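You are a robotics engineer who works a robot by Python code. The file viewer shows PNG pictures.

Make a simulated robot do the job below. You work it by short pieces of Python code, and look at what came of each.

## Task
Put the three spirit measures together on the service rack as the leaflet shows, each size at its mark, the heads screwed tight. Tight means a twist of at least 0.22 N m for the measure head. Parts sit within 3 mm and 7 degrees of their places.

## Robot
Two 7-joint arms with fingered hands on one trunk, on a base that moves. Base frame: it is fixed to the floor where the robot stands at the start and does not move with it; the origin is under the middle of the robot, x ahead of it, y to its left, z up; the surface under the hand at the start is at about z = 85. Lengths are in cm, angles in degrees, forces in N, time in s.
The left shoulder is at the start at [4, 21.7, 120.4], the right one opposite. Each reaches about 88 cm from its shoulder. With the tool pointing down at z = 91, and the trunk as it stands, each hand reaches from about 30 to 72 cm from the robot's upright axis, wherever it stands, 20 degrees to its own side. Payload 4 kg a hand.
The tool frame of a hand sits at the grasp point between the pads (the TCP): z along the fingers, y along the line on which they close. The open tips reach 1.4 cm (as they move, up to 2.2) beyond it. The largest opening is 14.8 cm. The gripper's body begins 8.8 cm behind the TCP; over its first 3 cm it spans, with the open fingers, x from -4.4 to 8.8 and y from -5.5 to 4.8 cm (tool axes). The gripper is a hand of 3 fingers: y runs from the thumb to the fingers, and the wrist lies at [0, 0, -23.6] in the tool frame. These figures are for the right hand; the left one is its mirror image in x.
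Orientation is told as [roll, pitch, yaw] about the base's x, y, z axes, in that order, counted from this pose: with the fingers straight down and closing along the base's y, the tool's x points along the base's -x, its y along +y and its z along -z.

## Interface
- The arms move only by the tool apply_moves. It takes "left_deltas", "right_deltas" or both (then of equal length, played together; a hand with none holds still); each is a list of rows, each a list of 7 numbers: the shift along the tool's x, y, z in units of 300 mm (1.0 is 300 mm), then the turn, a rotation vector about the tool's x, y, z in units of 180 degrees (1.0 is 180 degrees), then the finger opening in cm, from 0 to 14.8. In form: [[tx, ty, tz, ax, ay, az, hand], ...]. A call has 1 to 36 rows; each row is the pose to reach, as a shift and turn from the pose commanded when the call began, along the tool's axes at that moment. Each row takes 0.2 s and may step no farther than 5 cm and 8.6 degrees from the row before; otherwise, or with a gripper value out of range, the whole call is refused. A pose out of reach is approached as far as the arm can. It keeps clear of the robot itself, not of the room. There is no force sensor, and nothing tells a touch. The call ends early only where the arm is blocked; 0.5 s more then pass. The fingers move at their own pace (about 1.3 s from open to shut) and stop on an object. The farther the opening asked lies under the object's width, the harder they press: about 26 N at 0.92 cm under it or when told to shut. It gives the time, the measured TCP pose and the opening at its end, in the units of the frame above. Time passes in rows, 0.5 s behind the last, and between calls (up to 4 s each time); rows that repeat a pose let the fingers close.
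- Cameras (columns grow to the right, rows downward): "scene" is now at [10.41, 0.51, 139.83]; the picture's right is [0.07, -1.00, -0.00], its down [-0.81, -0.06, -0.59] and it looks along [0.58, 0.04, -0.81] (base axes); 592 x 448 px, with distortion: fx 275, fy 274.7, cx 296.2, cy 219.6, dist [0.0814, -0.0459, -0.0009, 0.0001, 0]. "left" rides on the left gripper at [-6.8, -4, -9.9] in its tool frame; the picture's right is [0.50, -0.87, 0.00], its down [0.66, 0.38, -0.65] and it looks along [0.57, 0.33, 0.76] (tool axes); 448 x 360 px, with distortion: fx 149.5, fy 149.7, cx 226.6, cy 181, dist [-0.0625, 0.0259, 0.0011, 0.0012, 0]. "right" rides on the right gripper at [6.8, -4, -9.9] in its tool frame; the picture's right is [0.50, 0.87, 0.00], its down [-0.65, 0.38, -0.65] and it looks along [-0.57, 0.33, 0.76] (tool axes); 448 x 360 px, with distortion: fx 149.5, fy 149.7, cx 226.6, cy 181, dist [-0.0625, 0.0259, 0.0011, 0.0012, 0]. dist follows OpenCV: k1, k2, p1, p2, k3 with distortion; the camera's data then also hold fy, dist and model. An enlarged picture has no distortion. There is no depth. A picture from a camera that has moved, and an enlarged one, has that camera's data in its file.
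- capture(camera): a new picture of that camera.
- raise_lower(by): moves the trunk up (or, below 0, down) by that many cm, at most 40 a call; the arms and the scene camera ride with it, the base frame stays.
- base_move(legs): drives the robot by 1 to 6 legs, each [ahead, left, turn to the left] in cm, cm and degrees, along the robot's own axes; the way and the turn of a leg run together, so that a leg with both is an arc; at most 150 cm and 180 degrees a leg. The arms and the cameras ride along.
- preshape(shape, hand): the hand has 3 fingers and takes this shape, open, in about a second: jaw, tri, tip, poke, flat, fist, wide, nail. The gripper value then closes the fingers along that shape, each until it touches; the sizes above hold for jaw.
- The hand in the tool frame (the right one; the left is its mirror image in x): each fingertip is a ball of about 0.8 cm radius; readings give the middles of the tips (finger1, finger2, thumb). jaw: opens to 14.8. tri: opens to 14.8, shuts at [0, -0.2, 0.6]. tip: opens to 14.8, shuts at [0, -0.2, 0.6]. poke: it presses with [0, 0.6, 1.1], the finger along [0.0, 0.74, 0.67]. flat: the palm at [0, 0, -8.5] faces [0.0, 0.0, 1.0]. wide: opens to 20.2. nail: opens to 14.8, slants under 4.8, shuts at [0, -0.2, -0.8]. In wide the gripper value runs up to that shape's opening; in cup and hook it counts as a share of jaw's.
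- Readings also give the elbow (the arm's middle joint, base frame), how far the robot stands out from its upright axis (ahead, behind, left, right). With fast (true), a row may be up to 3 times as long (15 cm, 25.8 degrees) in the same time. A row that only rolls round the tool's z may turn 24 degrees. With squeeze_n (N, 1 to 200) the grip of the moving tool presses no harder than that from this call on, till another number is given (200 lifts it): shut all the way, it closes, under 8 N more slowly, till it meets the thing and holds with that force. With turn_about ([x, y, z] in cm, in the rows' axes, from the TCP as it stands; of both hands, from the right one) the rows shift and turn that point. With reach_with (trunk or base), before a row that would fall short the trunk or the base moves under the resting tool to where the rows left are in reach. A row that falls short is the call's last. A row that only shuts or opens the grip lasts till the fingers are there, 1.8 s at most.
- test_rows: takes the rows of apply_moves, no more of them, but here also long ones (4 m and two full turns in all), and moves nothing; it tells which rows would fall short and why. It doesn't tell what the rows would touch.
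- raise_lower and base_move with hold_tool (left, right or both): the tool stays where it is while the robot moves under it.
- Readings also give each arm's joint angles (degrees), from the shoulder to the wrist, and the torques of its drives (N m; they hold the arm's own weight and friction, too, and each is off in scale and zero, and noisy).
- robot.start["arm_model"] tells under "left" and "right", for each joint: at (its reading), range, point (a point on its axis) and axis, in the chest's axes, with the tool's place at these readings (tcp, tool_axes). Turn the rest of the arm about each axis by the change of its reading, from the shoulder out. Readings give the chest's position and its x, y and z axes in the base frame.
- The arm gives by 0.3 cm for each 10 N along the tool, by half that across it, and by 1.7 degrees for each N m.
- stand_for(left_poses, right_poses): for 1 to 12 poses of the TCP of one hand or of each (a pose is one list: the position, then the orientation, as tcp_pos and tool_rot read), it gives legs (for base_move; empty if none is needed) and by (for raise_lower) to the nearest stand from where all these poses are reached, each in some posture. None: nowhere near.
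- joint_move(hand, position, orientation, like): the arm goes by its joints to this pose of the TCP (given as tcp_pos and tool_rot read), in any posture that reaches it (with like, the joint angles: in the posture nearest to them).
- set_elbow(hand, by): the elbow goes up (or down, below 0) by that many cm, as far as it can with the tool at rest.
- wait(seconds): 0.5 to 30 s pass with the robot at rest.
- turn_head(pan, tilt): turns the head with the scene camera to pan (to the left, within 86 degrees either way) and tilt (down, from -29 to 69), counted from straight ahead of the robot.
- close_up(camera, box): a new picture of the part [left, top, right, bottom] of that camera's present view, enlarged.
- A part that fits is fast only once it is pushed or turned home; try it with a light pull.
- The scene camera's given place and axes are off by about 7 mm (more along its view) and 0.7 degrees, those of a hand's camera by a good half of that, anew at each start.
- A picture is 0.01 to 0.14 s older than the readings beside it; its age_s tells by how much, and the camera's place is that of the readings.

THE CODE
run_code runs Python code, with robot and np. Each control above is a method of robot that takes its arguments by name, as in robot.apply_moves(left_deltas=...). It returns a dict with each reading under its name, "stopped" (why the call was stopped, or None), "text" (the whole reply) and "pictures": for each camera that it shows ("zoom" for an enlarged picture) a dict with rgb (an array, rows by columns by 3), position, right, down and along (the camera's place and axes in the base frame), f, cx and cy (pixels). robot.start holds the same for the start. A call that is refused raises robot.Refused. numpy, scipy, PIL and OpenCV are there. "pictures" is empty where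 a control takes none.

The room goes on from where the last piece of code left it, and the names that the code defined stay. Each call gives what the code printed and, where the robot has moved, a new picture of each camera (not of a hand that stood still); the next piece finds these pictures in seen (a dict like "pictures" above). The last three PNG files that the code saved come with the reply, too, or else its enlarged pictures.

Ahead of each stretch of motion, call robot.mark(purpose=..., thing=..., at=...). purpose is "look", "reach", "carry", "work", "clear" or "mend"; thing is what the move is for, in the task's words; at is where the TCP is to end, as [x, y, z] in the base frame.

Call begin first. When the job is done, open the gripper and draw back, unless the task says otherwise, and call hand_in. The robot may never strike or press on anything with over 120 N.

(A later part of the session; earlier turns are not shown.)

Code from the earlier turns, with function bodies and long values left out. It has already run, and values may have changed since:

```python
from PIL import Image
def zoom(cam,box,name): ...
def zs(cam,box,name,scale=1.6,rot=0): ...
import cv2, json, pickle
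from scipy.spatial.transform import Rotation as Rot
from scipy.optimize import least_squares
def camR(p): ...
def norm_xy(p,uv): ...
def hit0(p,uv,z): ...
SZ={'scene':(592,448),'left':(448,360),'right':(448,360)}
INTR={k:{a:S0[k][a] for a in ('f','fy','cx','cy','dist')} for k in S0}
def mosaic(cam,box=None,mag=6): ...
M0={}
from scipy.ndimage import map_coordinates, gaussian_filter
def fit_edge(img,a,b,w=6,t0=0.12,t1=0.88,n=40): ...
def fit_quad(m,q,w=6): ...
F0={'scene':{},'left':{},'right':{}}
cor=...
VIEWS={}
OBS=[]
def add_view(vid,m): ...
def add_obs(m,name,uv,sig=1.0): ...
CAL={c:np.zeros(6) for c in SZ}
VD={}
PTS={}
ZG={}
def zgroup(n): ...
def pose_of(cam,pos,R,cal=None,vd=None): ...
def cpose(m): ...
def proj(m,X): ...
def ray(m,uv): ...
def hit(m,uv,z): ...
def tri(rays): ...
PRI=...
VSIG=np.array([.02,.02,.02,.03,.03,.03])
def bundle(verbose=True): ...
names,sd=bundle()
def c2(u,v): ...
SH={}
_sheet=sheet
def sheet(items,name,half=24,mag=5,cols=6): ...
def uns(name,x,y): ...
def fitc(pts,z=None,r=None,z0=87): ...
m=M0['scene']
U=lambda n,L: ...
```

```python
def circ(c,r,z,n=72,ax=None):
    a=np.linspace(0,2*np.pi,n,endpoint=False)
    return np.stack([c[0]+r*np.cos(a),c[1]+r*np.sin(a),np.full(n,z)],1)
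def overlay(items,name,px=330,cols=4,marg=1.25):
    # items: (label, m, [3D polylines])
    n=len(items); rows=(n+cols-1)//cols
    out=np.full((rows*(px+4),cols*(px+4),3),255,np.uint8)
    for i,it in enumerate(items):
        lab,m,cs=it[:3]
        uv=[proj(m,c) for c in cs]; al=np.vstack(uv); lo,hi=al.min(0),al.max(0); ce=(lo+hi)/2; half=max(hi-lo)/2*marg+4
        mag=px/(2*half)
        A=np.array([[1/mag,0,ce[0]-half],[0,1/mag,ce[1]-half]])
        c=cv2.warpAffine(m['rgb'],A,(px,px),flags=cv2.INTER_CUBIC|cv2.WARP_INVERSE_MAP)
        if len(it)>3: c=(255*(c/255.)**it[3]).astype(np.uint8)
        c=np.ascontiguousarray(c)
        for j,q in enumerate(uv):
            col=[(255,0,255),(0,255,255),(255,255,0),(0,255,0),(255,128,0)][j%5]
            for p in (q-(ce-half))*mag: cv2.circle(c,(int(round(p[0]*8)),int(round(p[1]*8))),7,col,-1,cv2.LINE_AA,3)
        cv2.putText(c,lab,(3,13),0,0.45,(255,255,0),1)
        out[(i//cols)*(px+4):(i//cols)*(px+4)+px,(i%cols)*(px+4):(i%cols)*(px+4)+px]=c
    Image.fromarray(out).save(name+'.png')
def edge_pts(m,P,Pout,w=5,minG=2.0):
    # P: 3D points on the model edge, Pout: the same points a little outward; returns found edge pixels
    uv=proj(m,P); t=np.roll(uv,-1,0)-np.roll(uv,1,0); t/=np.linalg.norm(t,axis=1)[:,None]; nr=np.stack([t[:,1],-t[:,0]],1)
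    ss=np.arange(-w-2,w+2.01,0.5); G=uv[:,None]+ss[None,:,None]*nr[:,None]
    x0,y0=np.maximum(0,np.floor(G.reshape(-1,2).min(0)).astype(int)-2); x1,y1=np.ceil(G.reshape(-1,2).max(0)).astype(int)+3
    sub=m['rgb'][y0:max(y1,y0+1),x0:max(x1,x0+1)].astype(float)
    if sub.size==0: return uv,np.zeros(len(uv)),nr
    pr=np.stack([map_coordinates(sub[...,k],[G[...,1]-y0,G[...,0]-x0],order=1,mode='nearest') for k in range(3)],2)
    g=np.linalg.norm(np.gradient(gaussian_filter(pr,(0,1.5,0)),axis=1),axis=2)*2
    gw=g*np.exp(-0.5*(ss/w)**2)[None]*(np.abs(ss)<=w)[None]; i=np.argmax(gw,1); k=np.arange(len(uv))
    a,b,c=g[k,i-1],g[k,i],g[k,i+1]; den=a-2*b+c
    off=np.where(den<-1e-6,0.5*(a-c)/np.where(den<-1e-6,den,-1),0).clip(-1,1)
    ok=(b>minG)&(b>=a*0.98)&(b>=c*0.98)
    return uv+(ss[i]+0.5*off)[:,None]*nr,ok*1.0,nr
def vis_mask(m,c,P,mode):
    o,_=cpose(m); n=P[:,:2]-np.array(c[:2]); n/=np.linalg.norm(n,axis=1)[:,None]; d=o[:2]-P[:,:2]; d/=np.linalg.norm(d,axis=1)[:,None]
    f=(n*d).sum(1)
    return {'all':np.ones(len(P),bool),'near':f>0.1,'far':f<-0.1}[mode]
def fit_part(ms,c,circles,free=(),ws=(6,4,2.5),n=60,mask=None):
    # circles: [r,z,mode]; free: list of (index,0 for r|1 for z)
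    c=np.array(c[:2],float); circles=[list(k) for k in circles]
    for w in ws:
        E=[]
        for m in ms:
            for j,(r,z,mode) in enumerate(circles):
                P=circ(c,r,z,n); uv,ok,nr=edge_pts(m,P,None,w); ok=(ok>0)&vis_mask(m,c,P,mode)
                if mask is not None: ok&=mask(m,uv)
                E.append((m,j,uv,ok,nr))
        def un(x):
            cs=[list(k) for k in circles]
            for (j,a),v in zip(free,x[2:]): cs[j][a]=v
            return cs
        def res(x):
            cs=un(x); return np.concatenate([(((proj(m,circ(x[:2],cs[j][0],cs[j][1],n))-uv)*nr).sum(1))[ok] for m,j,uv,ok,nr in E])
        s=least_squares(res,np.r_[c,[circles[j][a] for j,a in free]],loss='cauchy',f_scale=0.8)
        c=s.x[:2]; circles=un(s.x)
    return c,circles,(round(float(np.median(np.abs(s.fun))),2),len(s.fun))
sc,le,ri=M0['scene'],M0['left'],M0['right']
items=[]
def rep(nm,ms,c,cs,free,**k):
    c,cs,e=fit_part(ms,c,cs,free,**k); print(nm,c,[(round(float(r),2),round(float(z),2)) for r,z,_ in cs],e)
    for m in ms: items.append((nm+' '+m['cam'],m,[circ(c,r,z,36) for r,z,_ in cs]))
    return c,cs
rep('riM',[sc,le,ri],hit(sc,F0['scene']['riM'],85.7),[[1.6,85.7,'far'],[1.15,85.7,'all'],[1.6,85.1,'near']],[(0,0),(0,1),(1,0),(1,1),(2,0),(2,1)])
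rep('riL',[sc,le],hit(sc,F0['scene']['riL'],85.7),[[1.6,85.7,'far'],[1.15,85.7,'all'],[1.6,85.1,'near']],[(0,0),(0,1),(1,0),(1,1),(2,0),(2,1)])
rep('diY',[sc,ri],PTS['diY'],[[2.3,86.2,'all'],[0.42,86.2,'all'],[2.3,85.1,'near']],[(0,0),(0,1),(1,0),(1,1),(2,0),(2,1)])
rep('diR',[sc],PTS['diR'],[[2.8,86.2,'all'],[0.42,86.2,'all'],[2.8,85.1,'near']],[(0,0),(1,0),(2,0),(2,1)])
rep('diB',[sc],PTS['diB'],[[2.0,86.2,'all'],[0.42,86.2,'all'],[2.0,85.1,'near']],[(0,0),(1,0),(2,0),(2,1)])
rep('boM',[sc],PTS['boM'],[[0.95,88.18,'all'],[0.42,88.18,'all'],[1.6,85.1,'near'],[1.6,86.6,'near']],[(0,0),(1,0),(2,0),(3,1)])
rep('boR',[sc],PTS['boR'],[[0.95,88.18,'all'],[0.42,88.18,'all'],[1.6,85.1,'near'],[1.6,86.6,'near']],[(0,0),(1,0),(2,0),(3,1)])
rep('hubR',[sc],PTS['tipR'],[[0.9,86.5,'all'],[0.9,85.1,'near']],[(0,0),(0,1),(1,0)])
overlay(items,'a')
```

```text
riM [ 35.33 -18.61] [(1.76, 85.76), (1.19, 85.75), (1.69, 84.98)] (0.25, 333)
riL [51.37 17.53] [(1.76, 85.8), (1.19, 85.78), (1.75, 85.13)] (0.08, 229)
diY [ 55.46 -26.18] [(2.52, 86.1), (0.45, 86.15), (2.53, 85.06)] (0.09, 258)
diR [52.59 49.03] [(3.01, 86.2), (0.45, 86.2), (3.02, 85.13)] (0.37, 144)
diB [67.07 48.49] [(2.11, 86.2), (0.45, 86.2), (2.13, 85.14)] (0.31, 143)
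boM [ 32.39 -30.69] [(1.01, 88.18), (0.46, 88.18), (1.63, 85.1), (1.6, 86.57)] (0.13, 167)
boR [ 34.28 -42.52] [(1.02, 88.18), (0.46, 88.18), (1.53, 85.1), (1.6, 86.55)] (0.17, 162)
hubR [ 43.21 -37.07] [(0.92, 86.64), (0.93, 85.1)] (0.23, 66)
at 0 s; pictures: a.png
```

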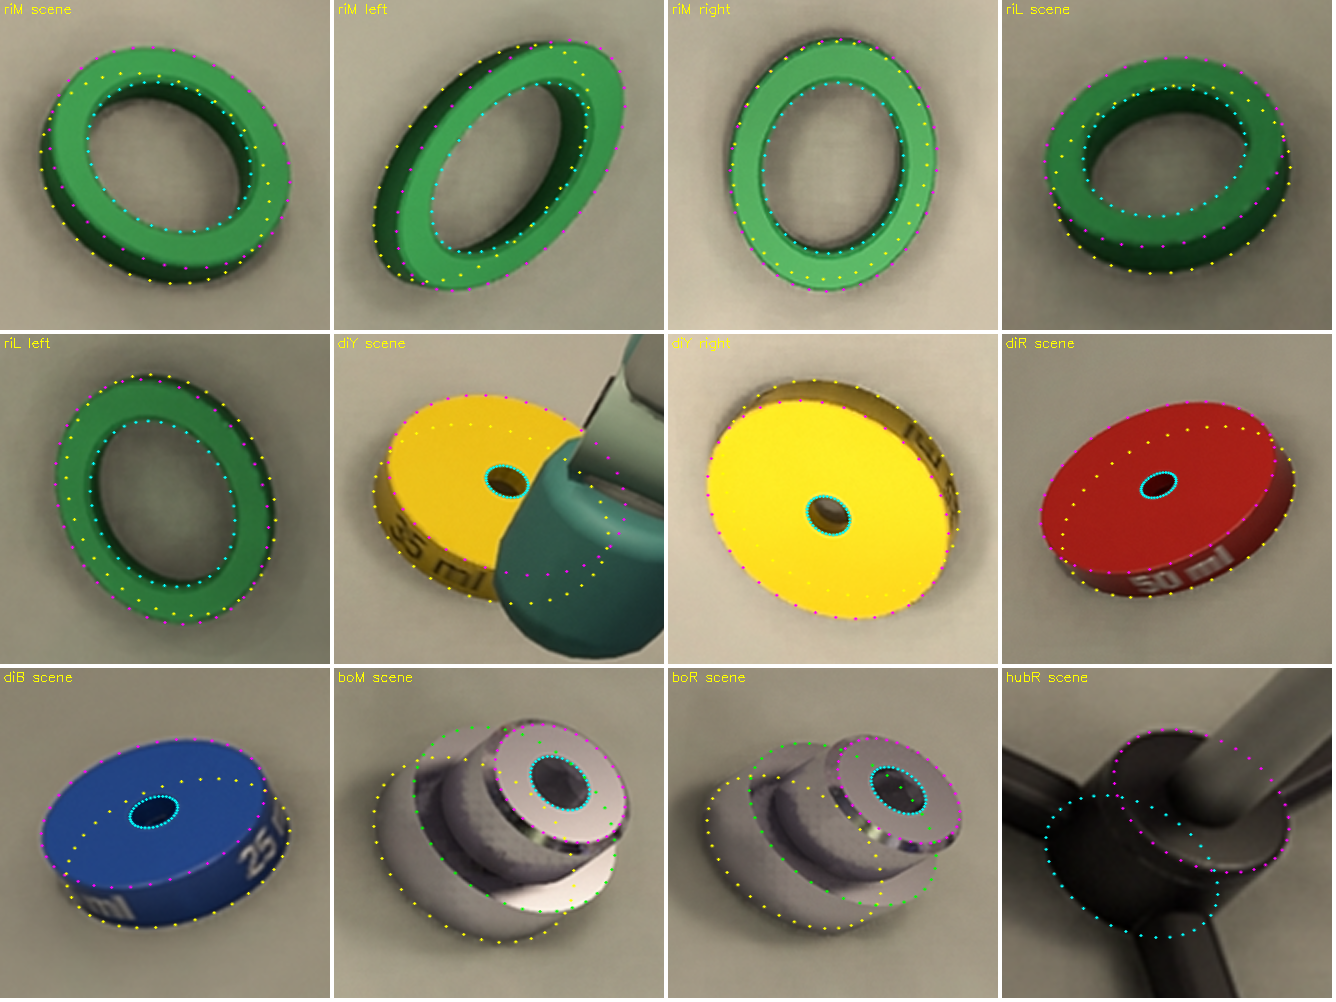

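```python
def ortho(m,c,z,half=6,res=50,gamma=1):
    n=int(2*half*res); g=(np.arange(n)-n/2+0.5)/res
    X=np.stack([c[0]-g[:,None]+0*g[None],c[1]-g[None]+0*g[:,None],np.full((n,n),z)],2).reshape(-1,3)
    uv=proj(m,X).reshape(n,n,2).astype(np.float32)
    im=cv2.remap(m['rgb'],uv[...,0],uv[...,1],cv2.INTER_CUBIC)
    return (255*(im/255.)**gamma).astype(np.uint8)
def orthos(items,name,half=5,res=42,cols=3,gamma=1,step=1):
    n=int(2*half*res); rows=(len(items)+cols-1)//cols; out=np.full((rows*(n+4),cols*(n+4),3),255,np.uint8)
    for i,(lab,m,c,z) in enumerate(items):
        im=np.ascontiguousarray(ortho(m,c,z,half,res,gamma))
        for a in np.arange(-int(half/step),int(half/step)+1)*step:
            for b in np.arange(-int(half/step),int(half/step)+1)*step:
                cv2.circle(im,(int((n/2-0.5+a*res)*8),int((n/2-0.5+b*res)*8)),14 if a==0 and b==0 else 7,(255,0,255) if a==0 and b==0 else (0,255,255),-1,cv2.LINE_AA,3)
        cv2.putText(im,lab,(3,13),0,0.45,(255,255,0),1)
        out[(i//cols)*(n+4):(i//cols)*(n+4)+n,(i%cols)*(n+4):(i%cols)*(n+4)+n]=im
    Image.fromarray(out).save(name+'.png'); SH[name]=('o',items,half,res,cols)
def uno(name,x,y):
    _,items,half,res,cols=SH[name]; n=int(2*half*res); s=n+4; _,m,c,z=items[int(y//s)*cols+int(x//s)]
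    return np.array([c[0]-(y%s-n/2+0.5)/res,c[1]-(x%s-n/2+0.5)/res,z])
orthos([('L sc',sc,PTS['tipL'],85.45),('F sc',sc,PTS['tipF'],85.45),('R sc',sc,PTS['tipR'],85.45),('L le',le,PTS['tipL'],85.45),('F ri',ri,PTS['tipF'],85.45),('R ri',ri,PTS['tipR'],85.45)],'a')
orthos([('1 sc',sc,PTS['pin1']+[1.5,0,0],86.25),('2 sc',sc,PTS['pin2']+[1.5,0,0],86.25),('3 sc',sc,PTS['pin3']+[1.5,0,0],86.25),('1 le',le,PTS['pin1']+[1.5,0,0],86.25),('2 le',le,PTS['pin2']+[1.5,0,0],86.25),('3 le',le,PTS['pin3']+[1.5,0,0],86.25)],'b',half=3.5,res=60)
for p in [(0,898),(325,884),(1060,836),(1558,806)]: print('front edge',hit(sc,c2(*p),85.1))
for p in [(78,291),(800,252),(1140,235)]: print('back edge',hit(sc,c2(*p),85.1))
overlay([('rod',ri,[circ(PTS['tipR'],.35,97.41,36),circ(PTS['tipR'],.35,96.4,36)]),('rod',sc,[circ(PTS['tipR'],.35,97.41,36),circ(PTS['tipR'],.35,96.4,36)]),('rodlow',sc,[circ(PTS['tipR'],.35,88,36),circ(PTS['tipR'],.35,90,36)]),('pin',le,[circ(PTS['pin3'],.3,87.33,36),circ(PTS['pin3'],.3,86.25,36)])],'c',marg=1.8)
```

```text
front edge [18.6  46.71 85.1 ]
front edge [20.79 26.39 85.1 ]
front edge [ 26.87 -20.55  85.1 ]
front edge [ 30.98 -53.54  85.1 ]
back edge [76.51 72.7  85.1 ]
back edge [87.26 -2.99 85.1 ]
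back edge [ 92.3  -40.14  85.1 ]
at 0 s; pictures: a.png, b.png, c.png
```

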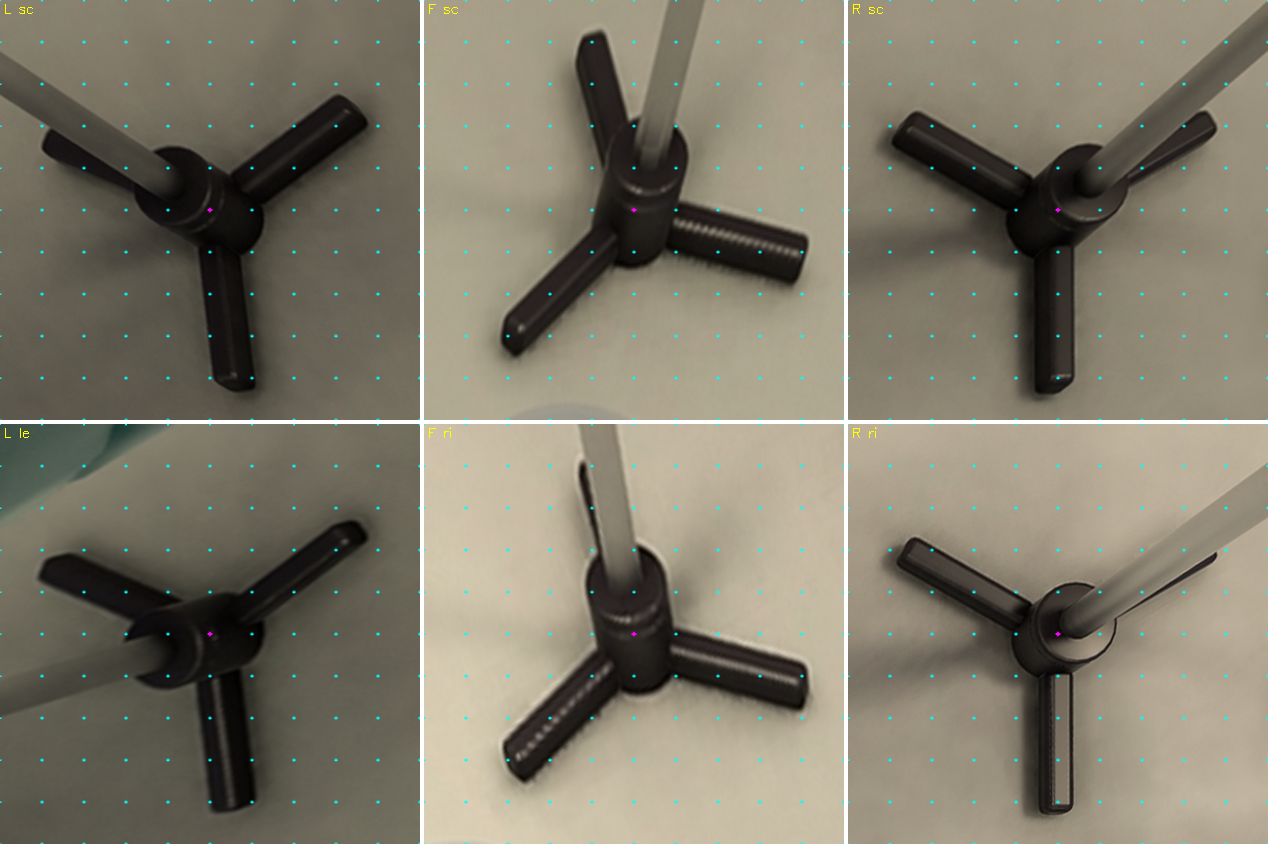

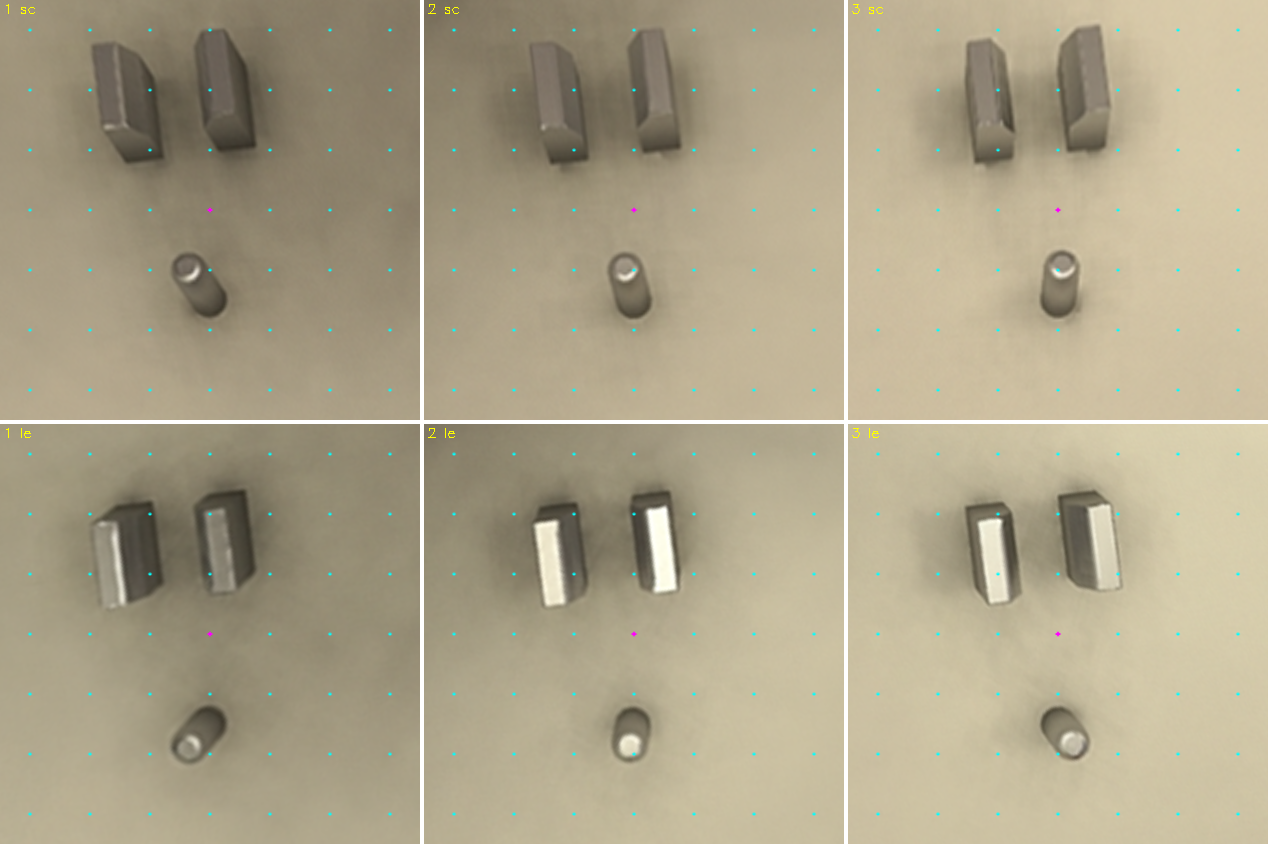

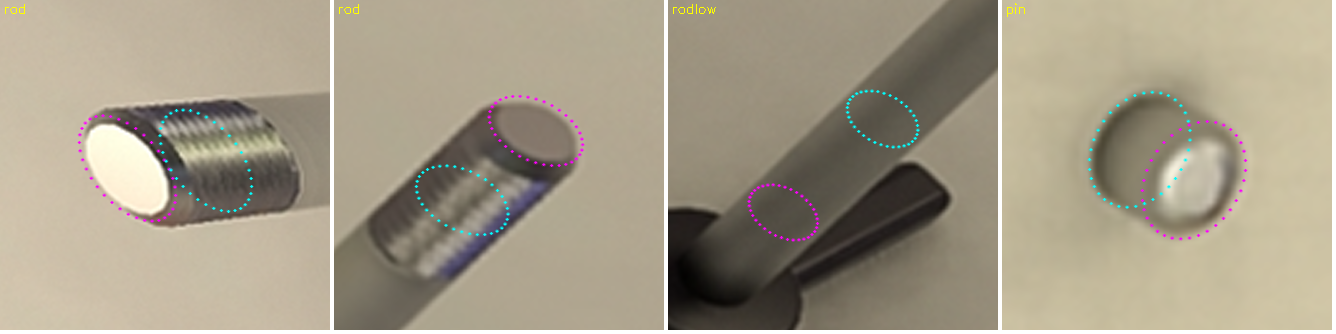

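```python
lw=mosaic('left',[240,130,448,360],mag=3)
Image.fromarray(lw['rgb']).resize((lw['rgb'].shape[1]*3//2,lw['rgb'].shape[0]*3//2),Image.LANCZOS).save('a.png')
for nm,P in [('sp1',[84,-19.3,86.7]),('sp2',[80.1,-23,86.7]),('plF',[74.7,-15.7,92]),('sp3',[66.4,-25,86.7])]:
    for pitch in (0,-15,-30):
        r=robot.stand_for(right_poses=[P+[0,pitch,0]])
        print(nm,pitch,r['text'])
print(robot.stand_for(left_poses=[[67,48.5,86.5,0,0,0]])['text'])
```

```text
sp1 0 legs: [[7.5, -15.0, 0.0], [0.0, 0.0, 90.0]]
by: -10.0
sp1 -15 legs: [[7.5, -22.5, 0.0], [0.0, 0.0, 60.0]]
by: -20.0
sp1 -30 legs: [[7.5, 0.0, 0.0], [0.0, 0.0, 30.0]]
by: -20.0
sp2 0 legs: [[7.5, -22.5, 0.0], [0.0, 0.0, 60.0]]
by: -20.0
sp2 -15 legs: [[7.5, -7.5, 0.0], [0.0, 0.0, 30.0]]
by: -20.0
sp2 -30 legs: [[7.5, 0.0, 0.0], [0.0, 0.0, 15.0]]
by: -20.0
plF 0 legs: [[7.5, 0.0, 0.0], [0.0, 0.0, 30.0]]
by: -20.0
plF -15 legs: [[7.5, 0.0, 0.0], [0.0, 0.0, 30.0]]
by: -20.0
plF -30 legs: [[0.0, 0.0, 30.0]]
by: -10.0
sp3 0 legs: [[7.5, 0.0, 0.0], [0.0, 0.0, 15.0]]
by: -20.0
sp3 -15 legs: [[0.0, 0.0, 15.0]]
by: -10.0
sp3 -30 legs: []
by: -10.0
legs: [[0.0, 22.5, 0.0], [0.0, 0.0, -60.0]]
by: -10.0
at 0 s; pictures: scene, a.png
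```

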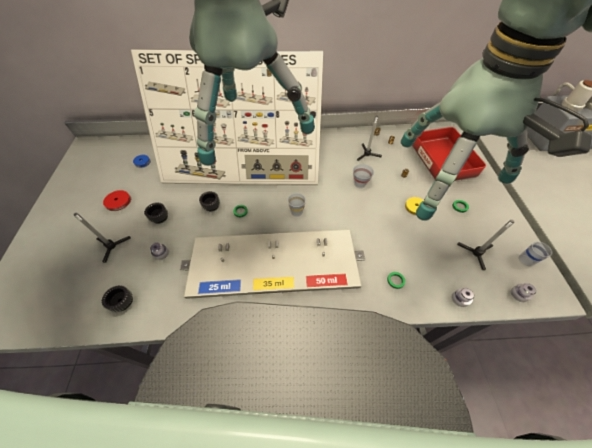

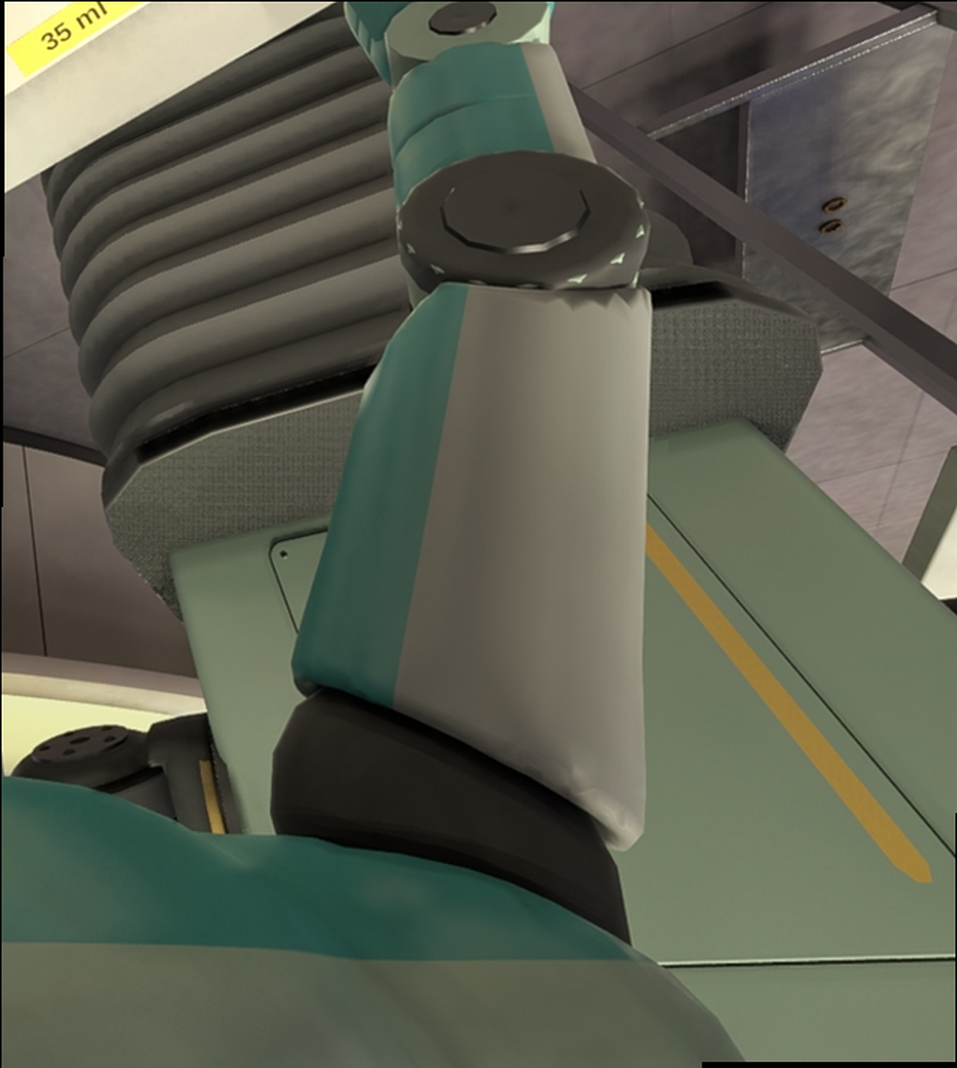

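```python
for a,b in [((143,462),(440,796)),((215,430),(541,775)),((105,510),(335,878)),((735,302),(1050,838)),((815,330),(1152,940))]:
    print(tri([ray(lw,np.array(a)/1.5),ray(sc,c2(*b))]))
AM=robot.start['arm_model']
def rod_(ax,th):
    K=np.array([[0,-ax[2],ax[1]],[ax[2],0,-ax[0]],[-ax[1],ax[0],0]]); return np.eye(3)+np.sin(th)*K+(1-np.cos(th))*K@K
ARM={}
for h in AM:
    a=AM[h]; ax=np.array(a['axis']); ax/=np.linalg.norm(ax,axis=1)[:,None]
    T=np.array(a['tool_axes']).T; U_,_,V_=np.linalg.svd(T)
    ARM[h]=dict(q0=np.array(a['at']),rng=np.array(a['range']),pt=np.array(a['point']),ax=ax,tcp=np.array(a['tcp']),T=U_@V_)
def fk(h,q,chest=None,full=False):
    a=ARM[h]; R=np.eye(3); t=np.zeros(3); P=[];A=[]
    for i in range(7):
        P.append(R@a['pt'][i]+t); A.append(R@a['ax'][i])
        Ri=rod_(a['ax'][i],np.radians(q[i]-a['q0'][i])); t=t+R@(a['pt'][i]-Ri@a['pt'][i]); R=R@Ri
    p=R@a['tcp']+t; T=R@a['T']; P=np.array(P);A=np.array(A)
    if chest is not None:
        cp,cR=chest; p=cR@p+cp; T=cR@T; P=P@cR.T+cp; A=A@cR.T
    return (p,T,P,A) if full else (p,T)
R0=np.diag([-1.,1,-1])
def rpy2R(rpy): return Rot.from_euler('xyz',rpy,degrees=True).as_matrix()@R0
def R2rpy(R): return Rot.from_matrix(R@R0.T).as_euler('xyz',degrees=True)
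def chest_of(r): return np.array(r['chest position']),np.array(r['chest axes']).T
CH0=chest_of(robot.start)
for h in ARM:
    p,T,P,A=fk(h,ARM[h]['q0'],CH0,True); print(h,p,R2rpy(T),robot.start[h+'_tcp_pos']); print(P)
    print('upper',np.linalg.norm(P[3]-P[1]),'fore',np.linalg.norm(P[5]-P[3]))
def ik(h,p,T,chest,q,wq=0.002,marg=3):
    a=ARM[h]; lo=a['rng'][:,0]+marg; hi=a['rng'][:,1]-marg; qs=np.clip(np.array(q,float),lo+.01,hi-.01)
    def res(x):
        pp,TT=fk(h,x,chest); return np.r_[pp-p,Rot.from_matrix(TT@T.T).as_rotvec()*57.3*0.5,wq*(x-qs)]
    def jac(x):
        pp,TT,P,A=fk(h,x,chest,True); return np.vstack([np.cross(A,pp-P).T*np.pi/180,A.T*0.5,wq*np.eye(7)])
    s=least_squares(res,qs,jac,bounds=(lo,hi),max_nfev=60); return s.x,float(np.linalg.norm(s.fun[:6]))
```

```text
(array([ 20.07,  11.97, 108.  ]), [0.12322859714802227, 0.12322859714802567])
(array([ 21.16,   8.11, 108.05]), [0.1308340160118412, 0.1308340160118436])
(array([ 16.77,  15.16, 108.14]), [0.009621408678770883, 0.00962140867879003])
(array([ 19.99, -11.61, 108.18]), [0.01861184849210731, 0.018611848492111744])
(array([ 16.64, -14.54, 108.33]), [0.008305780983474292, 0.008305780983486192])
left [ 43.88   9.44 116.39] [-0.01 -0.21  0.06] [44.18, 9.32, 116.14]
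[[  4.11  14.66 120.4 ]
 [  4.11  21.68 120.41]
 [ 12.93  26.61 124.64]
 [ 34.71  35.42 135.15]
 [ 39.39  27.65 137.55]
 [ 43.8    9.44 139.96]
 [ 43.81   9.44 134.46]]
upper 36.6412250321315 fore 27.94366259422384
right [ 40.56 -19.18 111.47] [ 0.02 -0.19  0.01] [40.94, -19.2, 111.14]
[[  4.11 -14.62 120.41]
 [  4.11 -21.64 120.4 ]
 [ 11.99 -29.11 121.86]
 [ 32.17 -44.43 126.43]
 [ 36.69 -36.92 129.78]
 [ 40.49 -19.19 135.04]
 [ 40.5  -19.18 129.54]]
upper 36.64737770135402 fore 27.942309088549305
at 0 s; pictures: none, as the robot has not moved
```

```python
def ball(m,c,r,n=40):
    o,_=cpose(m); d=c-o; L=np.linalg.norm(d); d=d/L; a=np.cross(d,[0.3,0.5,0.8]); a/=np.linalg.norm(a); b=np.cross(d,a); t=np.linspace(0,2*np.pi,n,endpoint=False)
    return c-d*r*r/L+np.sqrt(1-(r/L)**2)*r*(np.cos(t)[:,None]*a+np.sin(t)[:,None]*b)
items=[]
for h in('left','right'):
    p=np.array(robot.start[h+'_tcp_pos']); T=rpy2R(robot.start[h+'_tool_rot'])
    for i,t in enumerate(robot.start[h+'_fingertips']):
        c=p+T@np.array(t)
        for m in (sc,M0[h]): items.append((f'{h} {i} {m["cam"]}',m,[ball(m,c,0.8),c[None]]))
overlay(items,'a',marg=2.6)
zs('right',[215,0,290,60],'b',2)
zs('scene',[380,310,592,448],'c',2);
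```

```text
at 0 s; pictures: a.png, b.png, c.png
```

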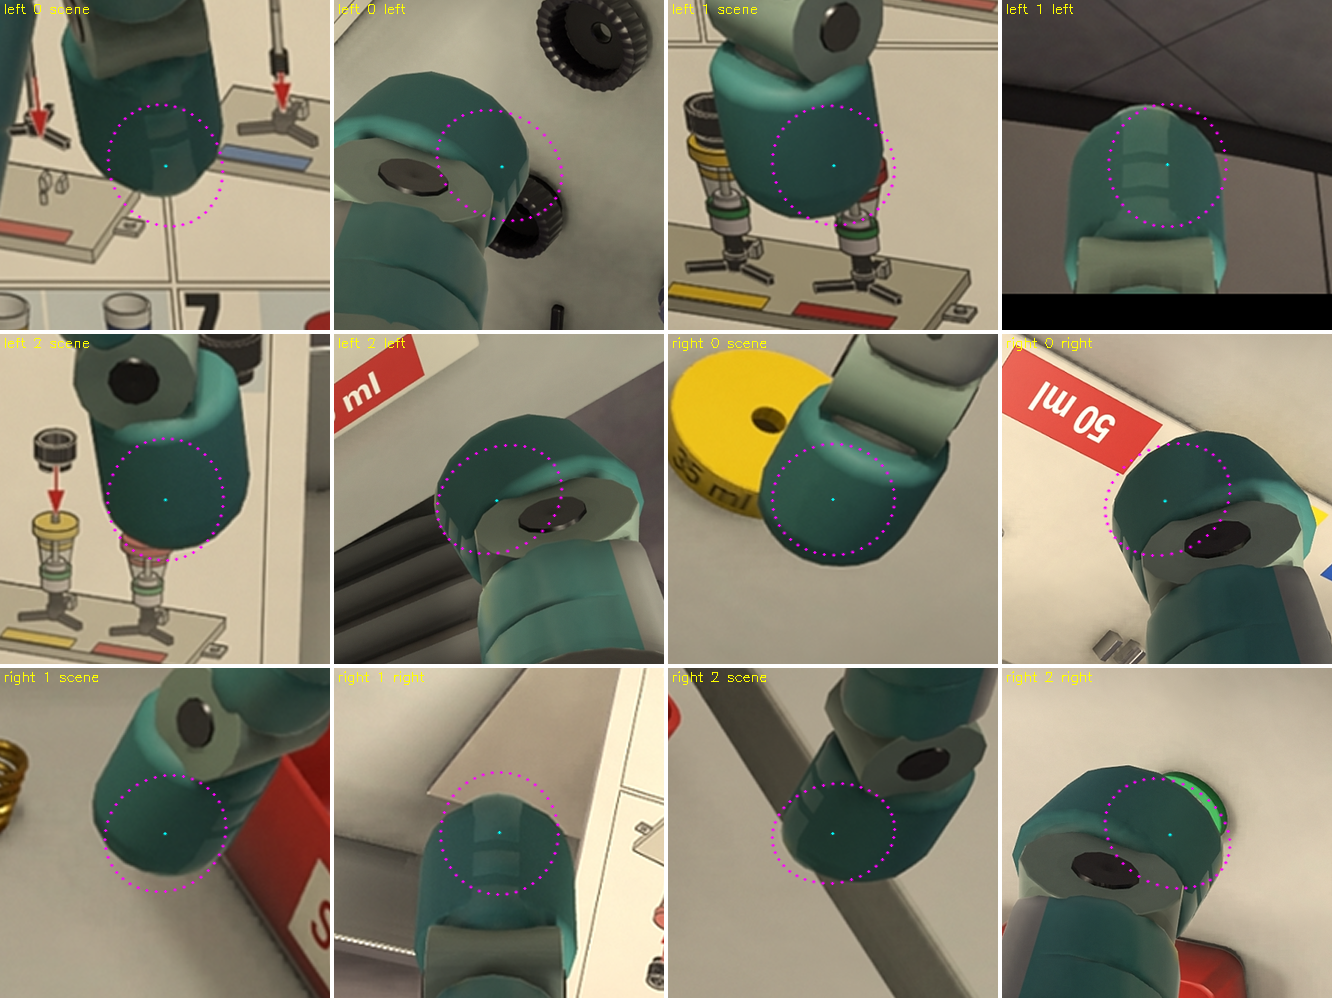

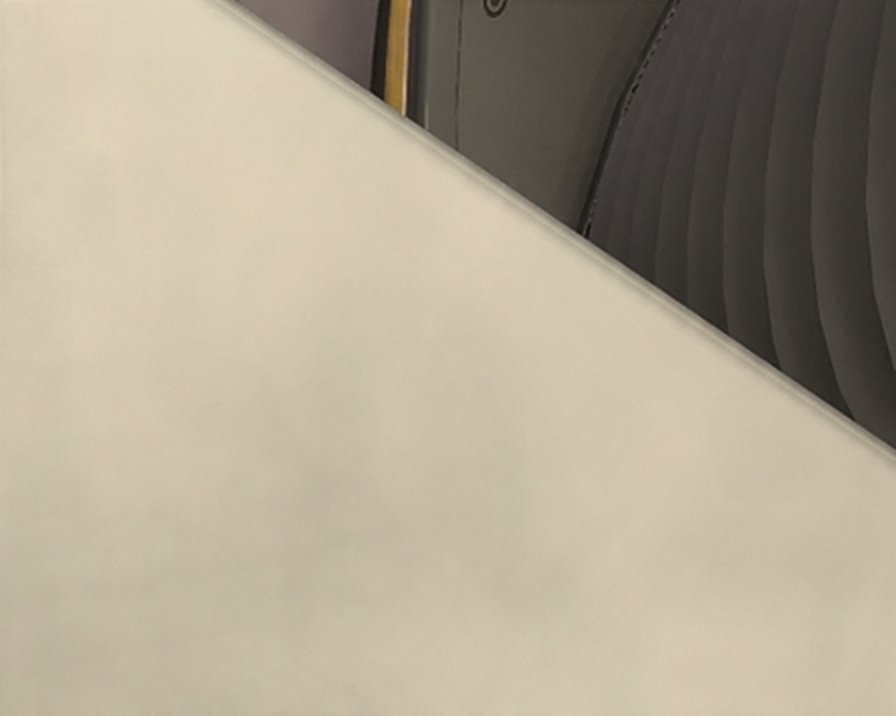

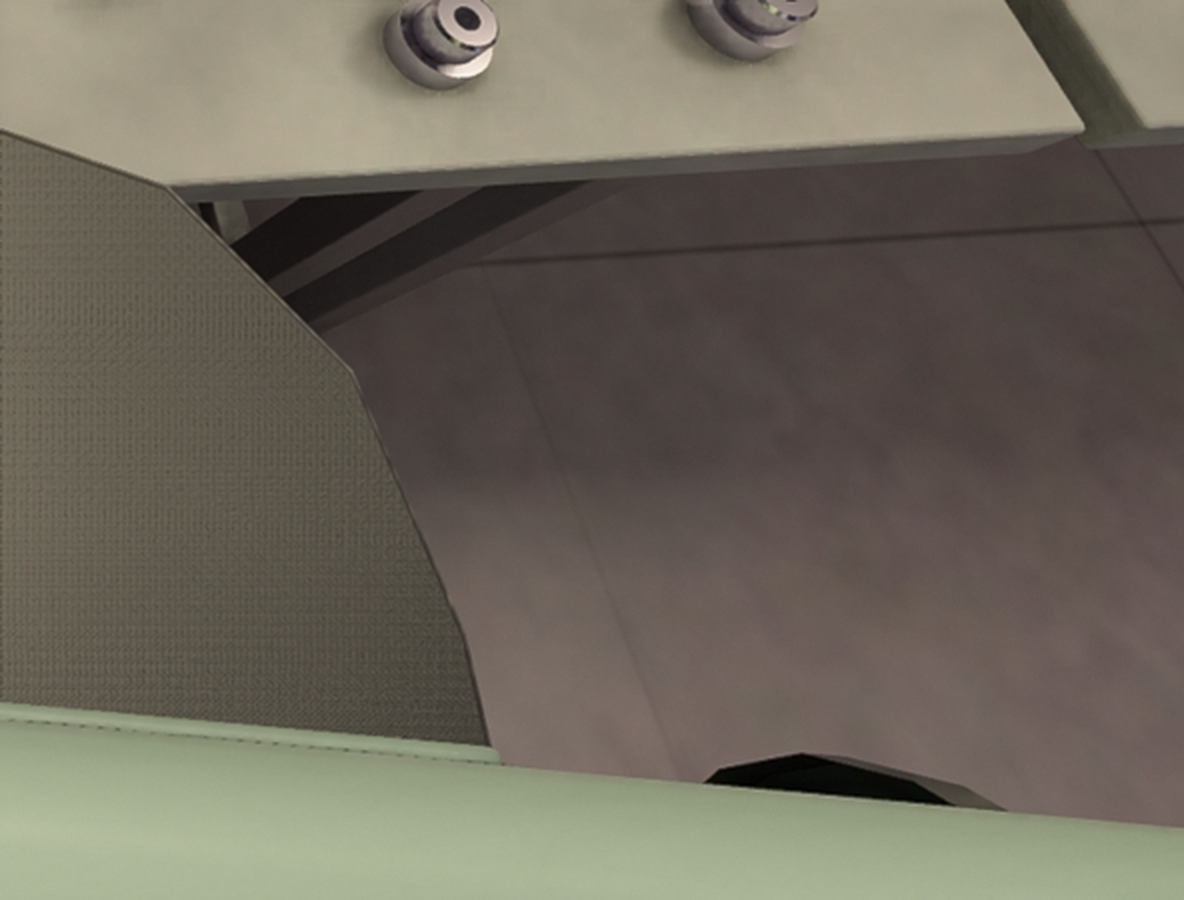

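```python
LAST=robot.start; LOG=[]
CMD={h:np.r_[robot.start[h+'_tcp_pos'],0,0,0,14.8] for h in('left','right')}  # x y z roll pitch yaw grip
def wp(p,yaw=None,g=None,v=4.0,b=0.0,rp=None): return dict(p=np.array(p,float),yaw=yaw,g=g,v=v,b=b,rp=rp)
def path(h,wps,start=None,acc=1.3,wmax=7.8):
    s=np.array(CMD[h] if start is None else start,float); K=[s]
    for w in wps:
        k=K[-1].copy(); k[:3]=w['p']
        if w['yaw'] is not None: k[5]=w['yaw']
        if w['g'] is not None: k[6]=w['g']
        if w['rp'] is not None: k[3:5]=w['rp']
        K.append(k)
    def ln(a,b): return max(np.linalg.norm(b[:3]-a[:3]),np.linalg.norm(b[3:6]-a[3:6])*0.1,1e-4)
    D=[K[0]];V=[wps[0]['v']]; cur=K[0]
    def line(a,b,v):
        n=max(2,int(ln(a,b)/0.02))
        for t in np.linspace(0,1,n+1)[1:]: D.append(a+(b-a)*t);V.append(v)
    for i,w in enumerate(wps):
        a,c=K[i],K[i+1]
        if i+1<len(wps) and w['b']>0:
            e=K[i+2]; f1=min(w['b']/ln(a,c),ln(cur,c)/ln(a,c)); f2=min(w['b']/ln(c,e),0.5 if wps[i+1]['b']>0 else 0.9)
            p0=c+(a-c)*f1; p2=c+(e-c)*f2
            if ln(cur,p0)>2e-4: line(cur,p0,w['v'])
            n=max(6,int((ln(p0,c)+ln(c,p2))/0.02))
            for t in np.linspace(0,1,n+1)[1:]: D.append((1-t)**2*p0+2*t*(1-t)*c+t*t*p2); V.append(w['v']+(wps[i+1]['v']-w['v'])*t)
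            cur=p2
        else: line(cur,c,w['v']); cur=c
    D=np.array(D);V=np.array(V,float); ds=np.array([max(np.linalg.norm(d[:3]),np.linalg.norm(d[3:6])*0.1,1e-7) for d in np.diff(D,axis=0)])
    dr=np.linalg.norm(np.diff(D[:,3:6],axis=0),axis=1); V[1:]=np.minimum(V[1:],wmax*ds/np.maximum(dr,1e-9))
    tg=np.diff(D[:,:3],axis=0)/ds[:,None]; kap=np.linalg.norm(np.diff(tg,axis=0),axis=1)/ds[1:]
    V[1:-1]=np.minimum(V[1:-1],np.maximum(np.sqrt(1.6*acc/np.maximum(kap,1e-9)),0.25))
    V[0]=0;V[-1]=0
    for i in range(1,len(V)): V[i]=min(V[i],np.sqrt(V[i-1]**2+2*acc*ds[i-1]))
    for i in range(len(V)-2,-1,-1): V[i]=min(V[i],np.sqrt(V[i+1]**2+2*acc*ds[i]))
    t=np.r_[0,np.cumsum(2*ds/np.maximum(V[1:]+V[:-1],1e-6))]; n=int(np.ceil(t[-1]))
    tt=np.linspace(0,t[-1],n+1)[1:]
    return np.stack([np.interp(tt,t,D[:,k]) for k in range(7)],1)
def torows(h,P):
    c=CMD[h]; T0=rpy2R(c[3:6]); out=[]; prev=np.zeros(3)
    for k in P:
        rv=Rot.from_matrix(T0.T@rpy2R(k[3:6])).as_rotvec(); a=np.linalg.norm(rv)
        if a>1e-6:
            alt=[rv/a*(a+2*np.pi*j) for j in(-1,0,1)]; rv=min(alt,key=lambda x:np.linalg.norm(x-prev))
        prev=rv; out.append([float(x) for x in np.r_[T0.T@(k[:3]-c[:3])/30,rv/np.pi,np.clip(k[6],0,14.8)]])
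    return out
def test(**P):
    return robot.test_rows(**{h+'_deltas':torows(h,p) for h,p in P.items()})['text']
def state(r,hs):
    for h in hs:
        print(f"{h} t={r['clock']} cmd",CMD[h],'| read',np.array(r[h+'_tcp_pos']),r[h+'_tool_rot'],'gap',r[h+'_finger_gap'])
        print('   q',r[h+'_joint angles'],'tq',r[h+'_joint torques'],'tips',r[h+'_fingertips'],'elb',r[h+'_elbow'])
def go(left=None,right=None,quiet=False,**kw):
    global LAST
    P={h:np.atleast_2d(p) for h,p in(('left',left),('right',right)) if p is not None}
    n=max(len(p) for p in P.values())
    P={h:np.vstack([p]+[p[-1:]]*(n-len(p))) for h,p in P.items()}
    assert n<=36,n
    r=robot.apply_moves(**{h+'_deltas':torows(h,p) for h,p in P.items()},**kw)
    for h,p in P.items(): CMD[h]=p[-1].copy()
    LAST=r; LOG.append(({h:CMD[h].copy() for h in CMD},{k:v for k,v in r.items() if k!='pictures'}))
    if not quiet: state(r,P)
    if r['stopped']: print('STOPPED',r['stopped']); print(r['text']); raise RuntimeError('stopped')
    return r
def mark(p,t,at): robot.mark(purpose=p,thing=t,at=[round(float(x),1) for x in at])
pl=PTS['tipL']
P=path('left',[wp([pl[0],pl[1],104],40,3.5,b=5),wp([pl[0],pl[1],101],v=2)])
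print(P); print(test(left=P))
for k in('lfTL','lfTR'):
    print(k,[hit(sc,F0['scene'][k],z) for z in(108,112,116)])
```

```text
[[ 44.12   9.86 115.96   0.     0.     0.6   14.63]
 [ 43.92  11.46 115.41   0.     0.     2.4   14.12]
 [ 43.6   14.14 114.5    0.     0.     5.41  13.27]
 [ 43.17  17.61 113.31   0.     0.     9.31  12.17]
 [ 42.75  21.13 112.12   0.     0.    13.26  11.05]
 [ 42.32  24.66 110.92   0.     0.    17.21   9.94]
 [ 41.89  28.18 109.72   0.     0.    21.16   8.82]
 [ 41.46  31.7  108.52   0.     0.    25.12   7.7 ]
 [ 41.04  35.22 107.32   0.     0.    29.07   6.59]
 [ 40.61  38.74 106.12   0.     0.    33.02   5.47]
 [ 40.2   42.1  104.84   0.     0.    36.8    4.4 ]
 [ 39.93  44.32 103.13   0.     0.    39.29   3.7 ]
 [ 39.86  44.94 101.57   0.     0.    39.99   3.5 ]
 [ 39.85  44.96 101.     0.     0.    40.     3.5 ]]
every row is in reach
left fingertips at the last pose, as now bent (base frame): [[42.6, 52.8, 100.5], [31.7, 43.6, 100.5], [45.1, 38.8, 100.5]]
lfTL [array([ 82.24,  46.16, 108.  ]), array([ 73.45,  40.51, 112.  ]), array([ 64.66,  34.86, 116.  ])]
lfTR [array([ 84.73,  -1.09, 108.  ]), array([ 75.64,  -0.95, 112.  ]), array([ 66.54,  -0.8 , 116.  ])]
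at 0 s; pictures: scene
```

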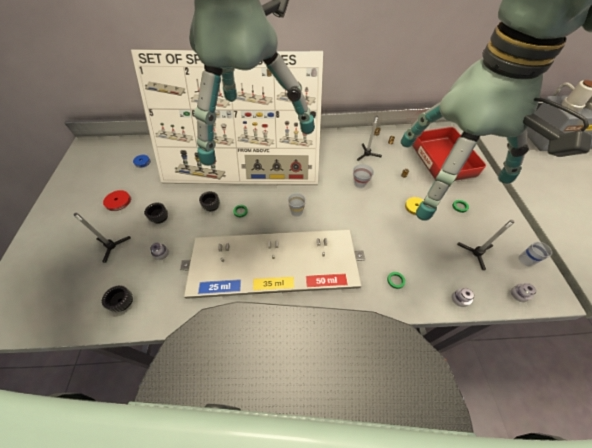

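```python
mark('reach','plunger of the 25 ml measure',[pl[0],pl[1],90.3])
r=go(left=P); print(r['text']); print(r['pictures'].keys())
```

```text
left t=3.5 cmd [ 39.85  44.96 101.     0.     0.    40.     3.5 ] | read [ 39.84  45.14 100.89] [0.0, 0.1, 40.0] gap 3.59
   q [107.9, 78.1, -103.1, 109.5, -122.6, 113.5, -56.2] tq [6.35, -2.98, 7.07, 0.43, 0.14, -0.04, 0.04] tips [[-2.18, 1.26, 0.57], [2.13, 1.28, 0.68], [0.0, -2.57, 0.57]] elb [14.38, 56.78, 123.2]
clock: 3.5
left_tcp_pos: [39.84, 45.14, 100.89]
left_tool_rot: [0.0, 0.1, 40.0]
left_finger_gap: 3.59
left_shape: jaw
left_fingertips: [[-2.18, 1.26, 0.57], [2.13, 1.28, 0.68], [0.0, -2.57, 0.57]]
left_joint angles: [107.9, 78.1, -103.1, 109.5, -122.6, 113.5, -56.2]
left_joint torques: [6.35, -2.98, 7.07, 0.43, 0.14, -0.04, 0.04]
left_elbow: [14.38, 56.78, 123.2]
right_tcp_pos: [40.86, -19.05, 111.37]
right_tool_rot: [0.0, 0.1, 0.0]
right_finger_gap: 14.78
right_shape: jaw
right_fingertips: [[7.05, 4.15, 0.55], [-7.19, 4.13, 0.68], [-0.01, -8.19, 0.61]]
right_joint angles: [100.4, 42.9, -74.6, 117.1, -122.6, 134.6, 117.6]
right_joint torques: [15.63, -2.55, 7.08, -1.58, -0.11, 0.31, -0.03]
right_elbow: [32.12, -44.52, 126.5]
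left joints allow a turn about the tool's z of: [120.0, -230.0]
trunk travel left (down, up): [-37.5, 13.1]
robot x, y, heading: [-0.47, -0.23, 0.1]
stands out: [50.7, 27.6, 63.7, 51.4]
chest position: [0.38, 0.22, 120.29]
chest axes: [[1.0, 0.0, -0.0036], [0.0, 1.0, -0.001], [0.0036, 0.001, 1.0]]
head pan, tilt: [4.2, 53.9]
dict_keys([])
at 4 s; pictures: scene, left
```

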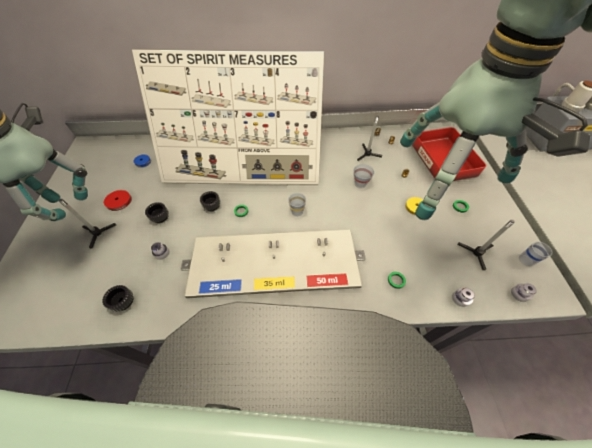

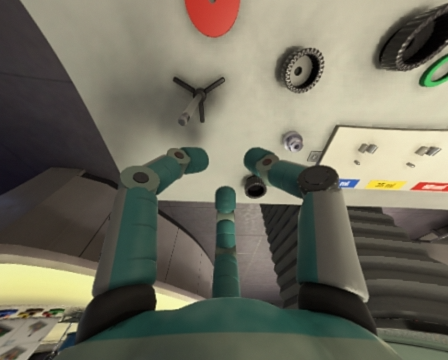

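```python
def now(cam):
    p=robot.capture(camera=cam)['pictures'][cam]; p['cam']=cam; return p
def pixd(p,X):
    # place of a point in the plain (distorted) picture
    o,R=pose_of(p['cam'],np.array(p['position']),camR(p)); q=(np.atleast_2d(X)-o)@R; I=INTR[p['cam']]
    K=np.array([[I['f'],0,I['cx']],[0,I['fy'],I['cy']],[0,0,1]])
    return cv2.projectPoints(q,np.zeros(3),np.zeros(3),K,np.array(I['dist']))[0].reshape(-1,2)
NV=[0]
def snap(cam,box=None,X=None,pad=10,mag=6):
    if box is None:
        uv=pixd(now(cam),np.array(X,float)); box=[*(uv.min(0)-pad),*(uv.max(0)+pad)]
    m=mosaic(cam,box,mag); NV[0]+=1; add_view(f'{cam}{NV[0]}',m); m['read']={k:v for k,v in LAST.items() if k!='pictures'}; m['cmd']={h:CMD[h].copy() for h in CMD}
    return m
def save(m,name,maxw=1400):
    im=Image.fromarray(m['rgb']); s=min(1,maxw/max(im.size))
    if s<1: im=im.resize((int(im.width*s),int(im.height*s)),Image.LANCZOS)
    im.save(name+'.png'); print(name,'scale',round(s,4)); SH[name]=('s',m,s)
s1=snap('scene',[0,40,420,320]); l1=snap('left',[100,0,448,250])
Image.fromarray(s1['rgb'][500:1500,0:1100]).save('a.png'); save(l1,'b')
zs('scene',[128,45,330,190],'c',2.2);
```

```text
b scale 0.6497
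at 4 s; pictures: a.png, b.png, c.png
```

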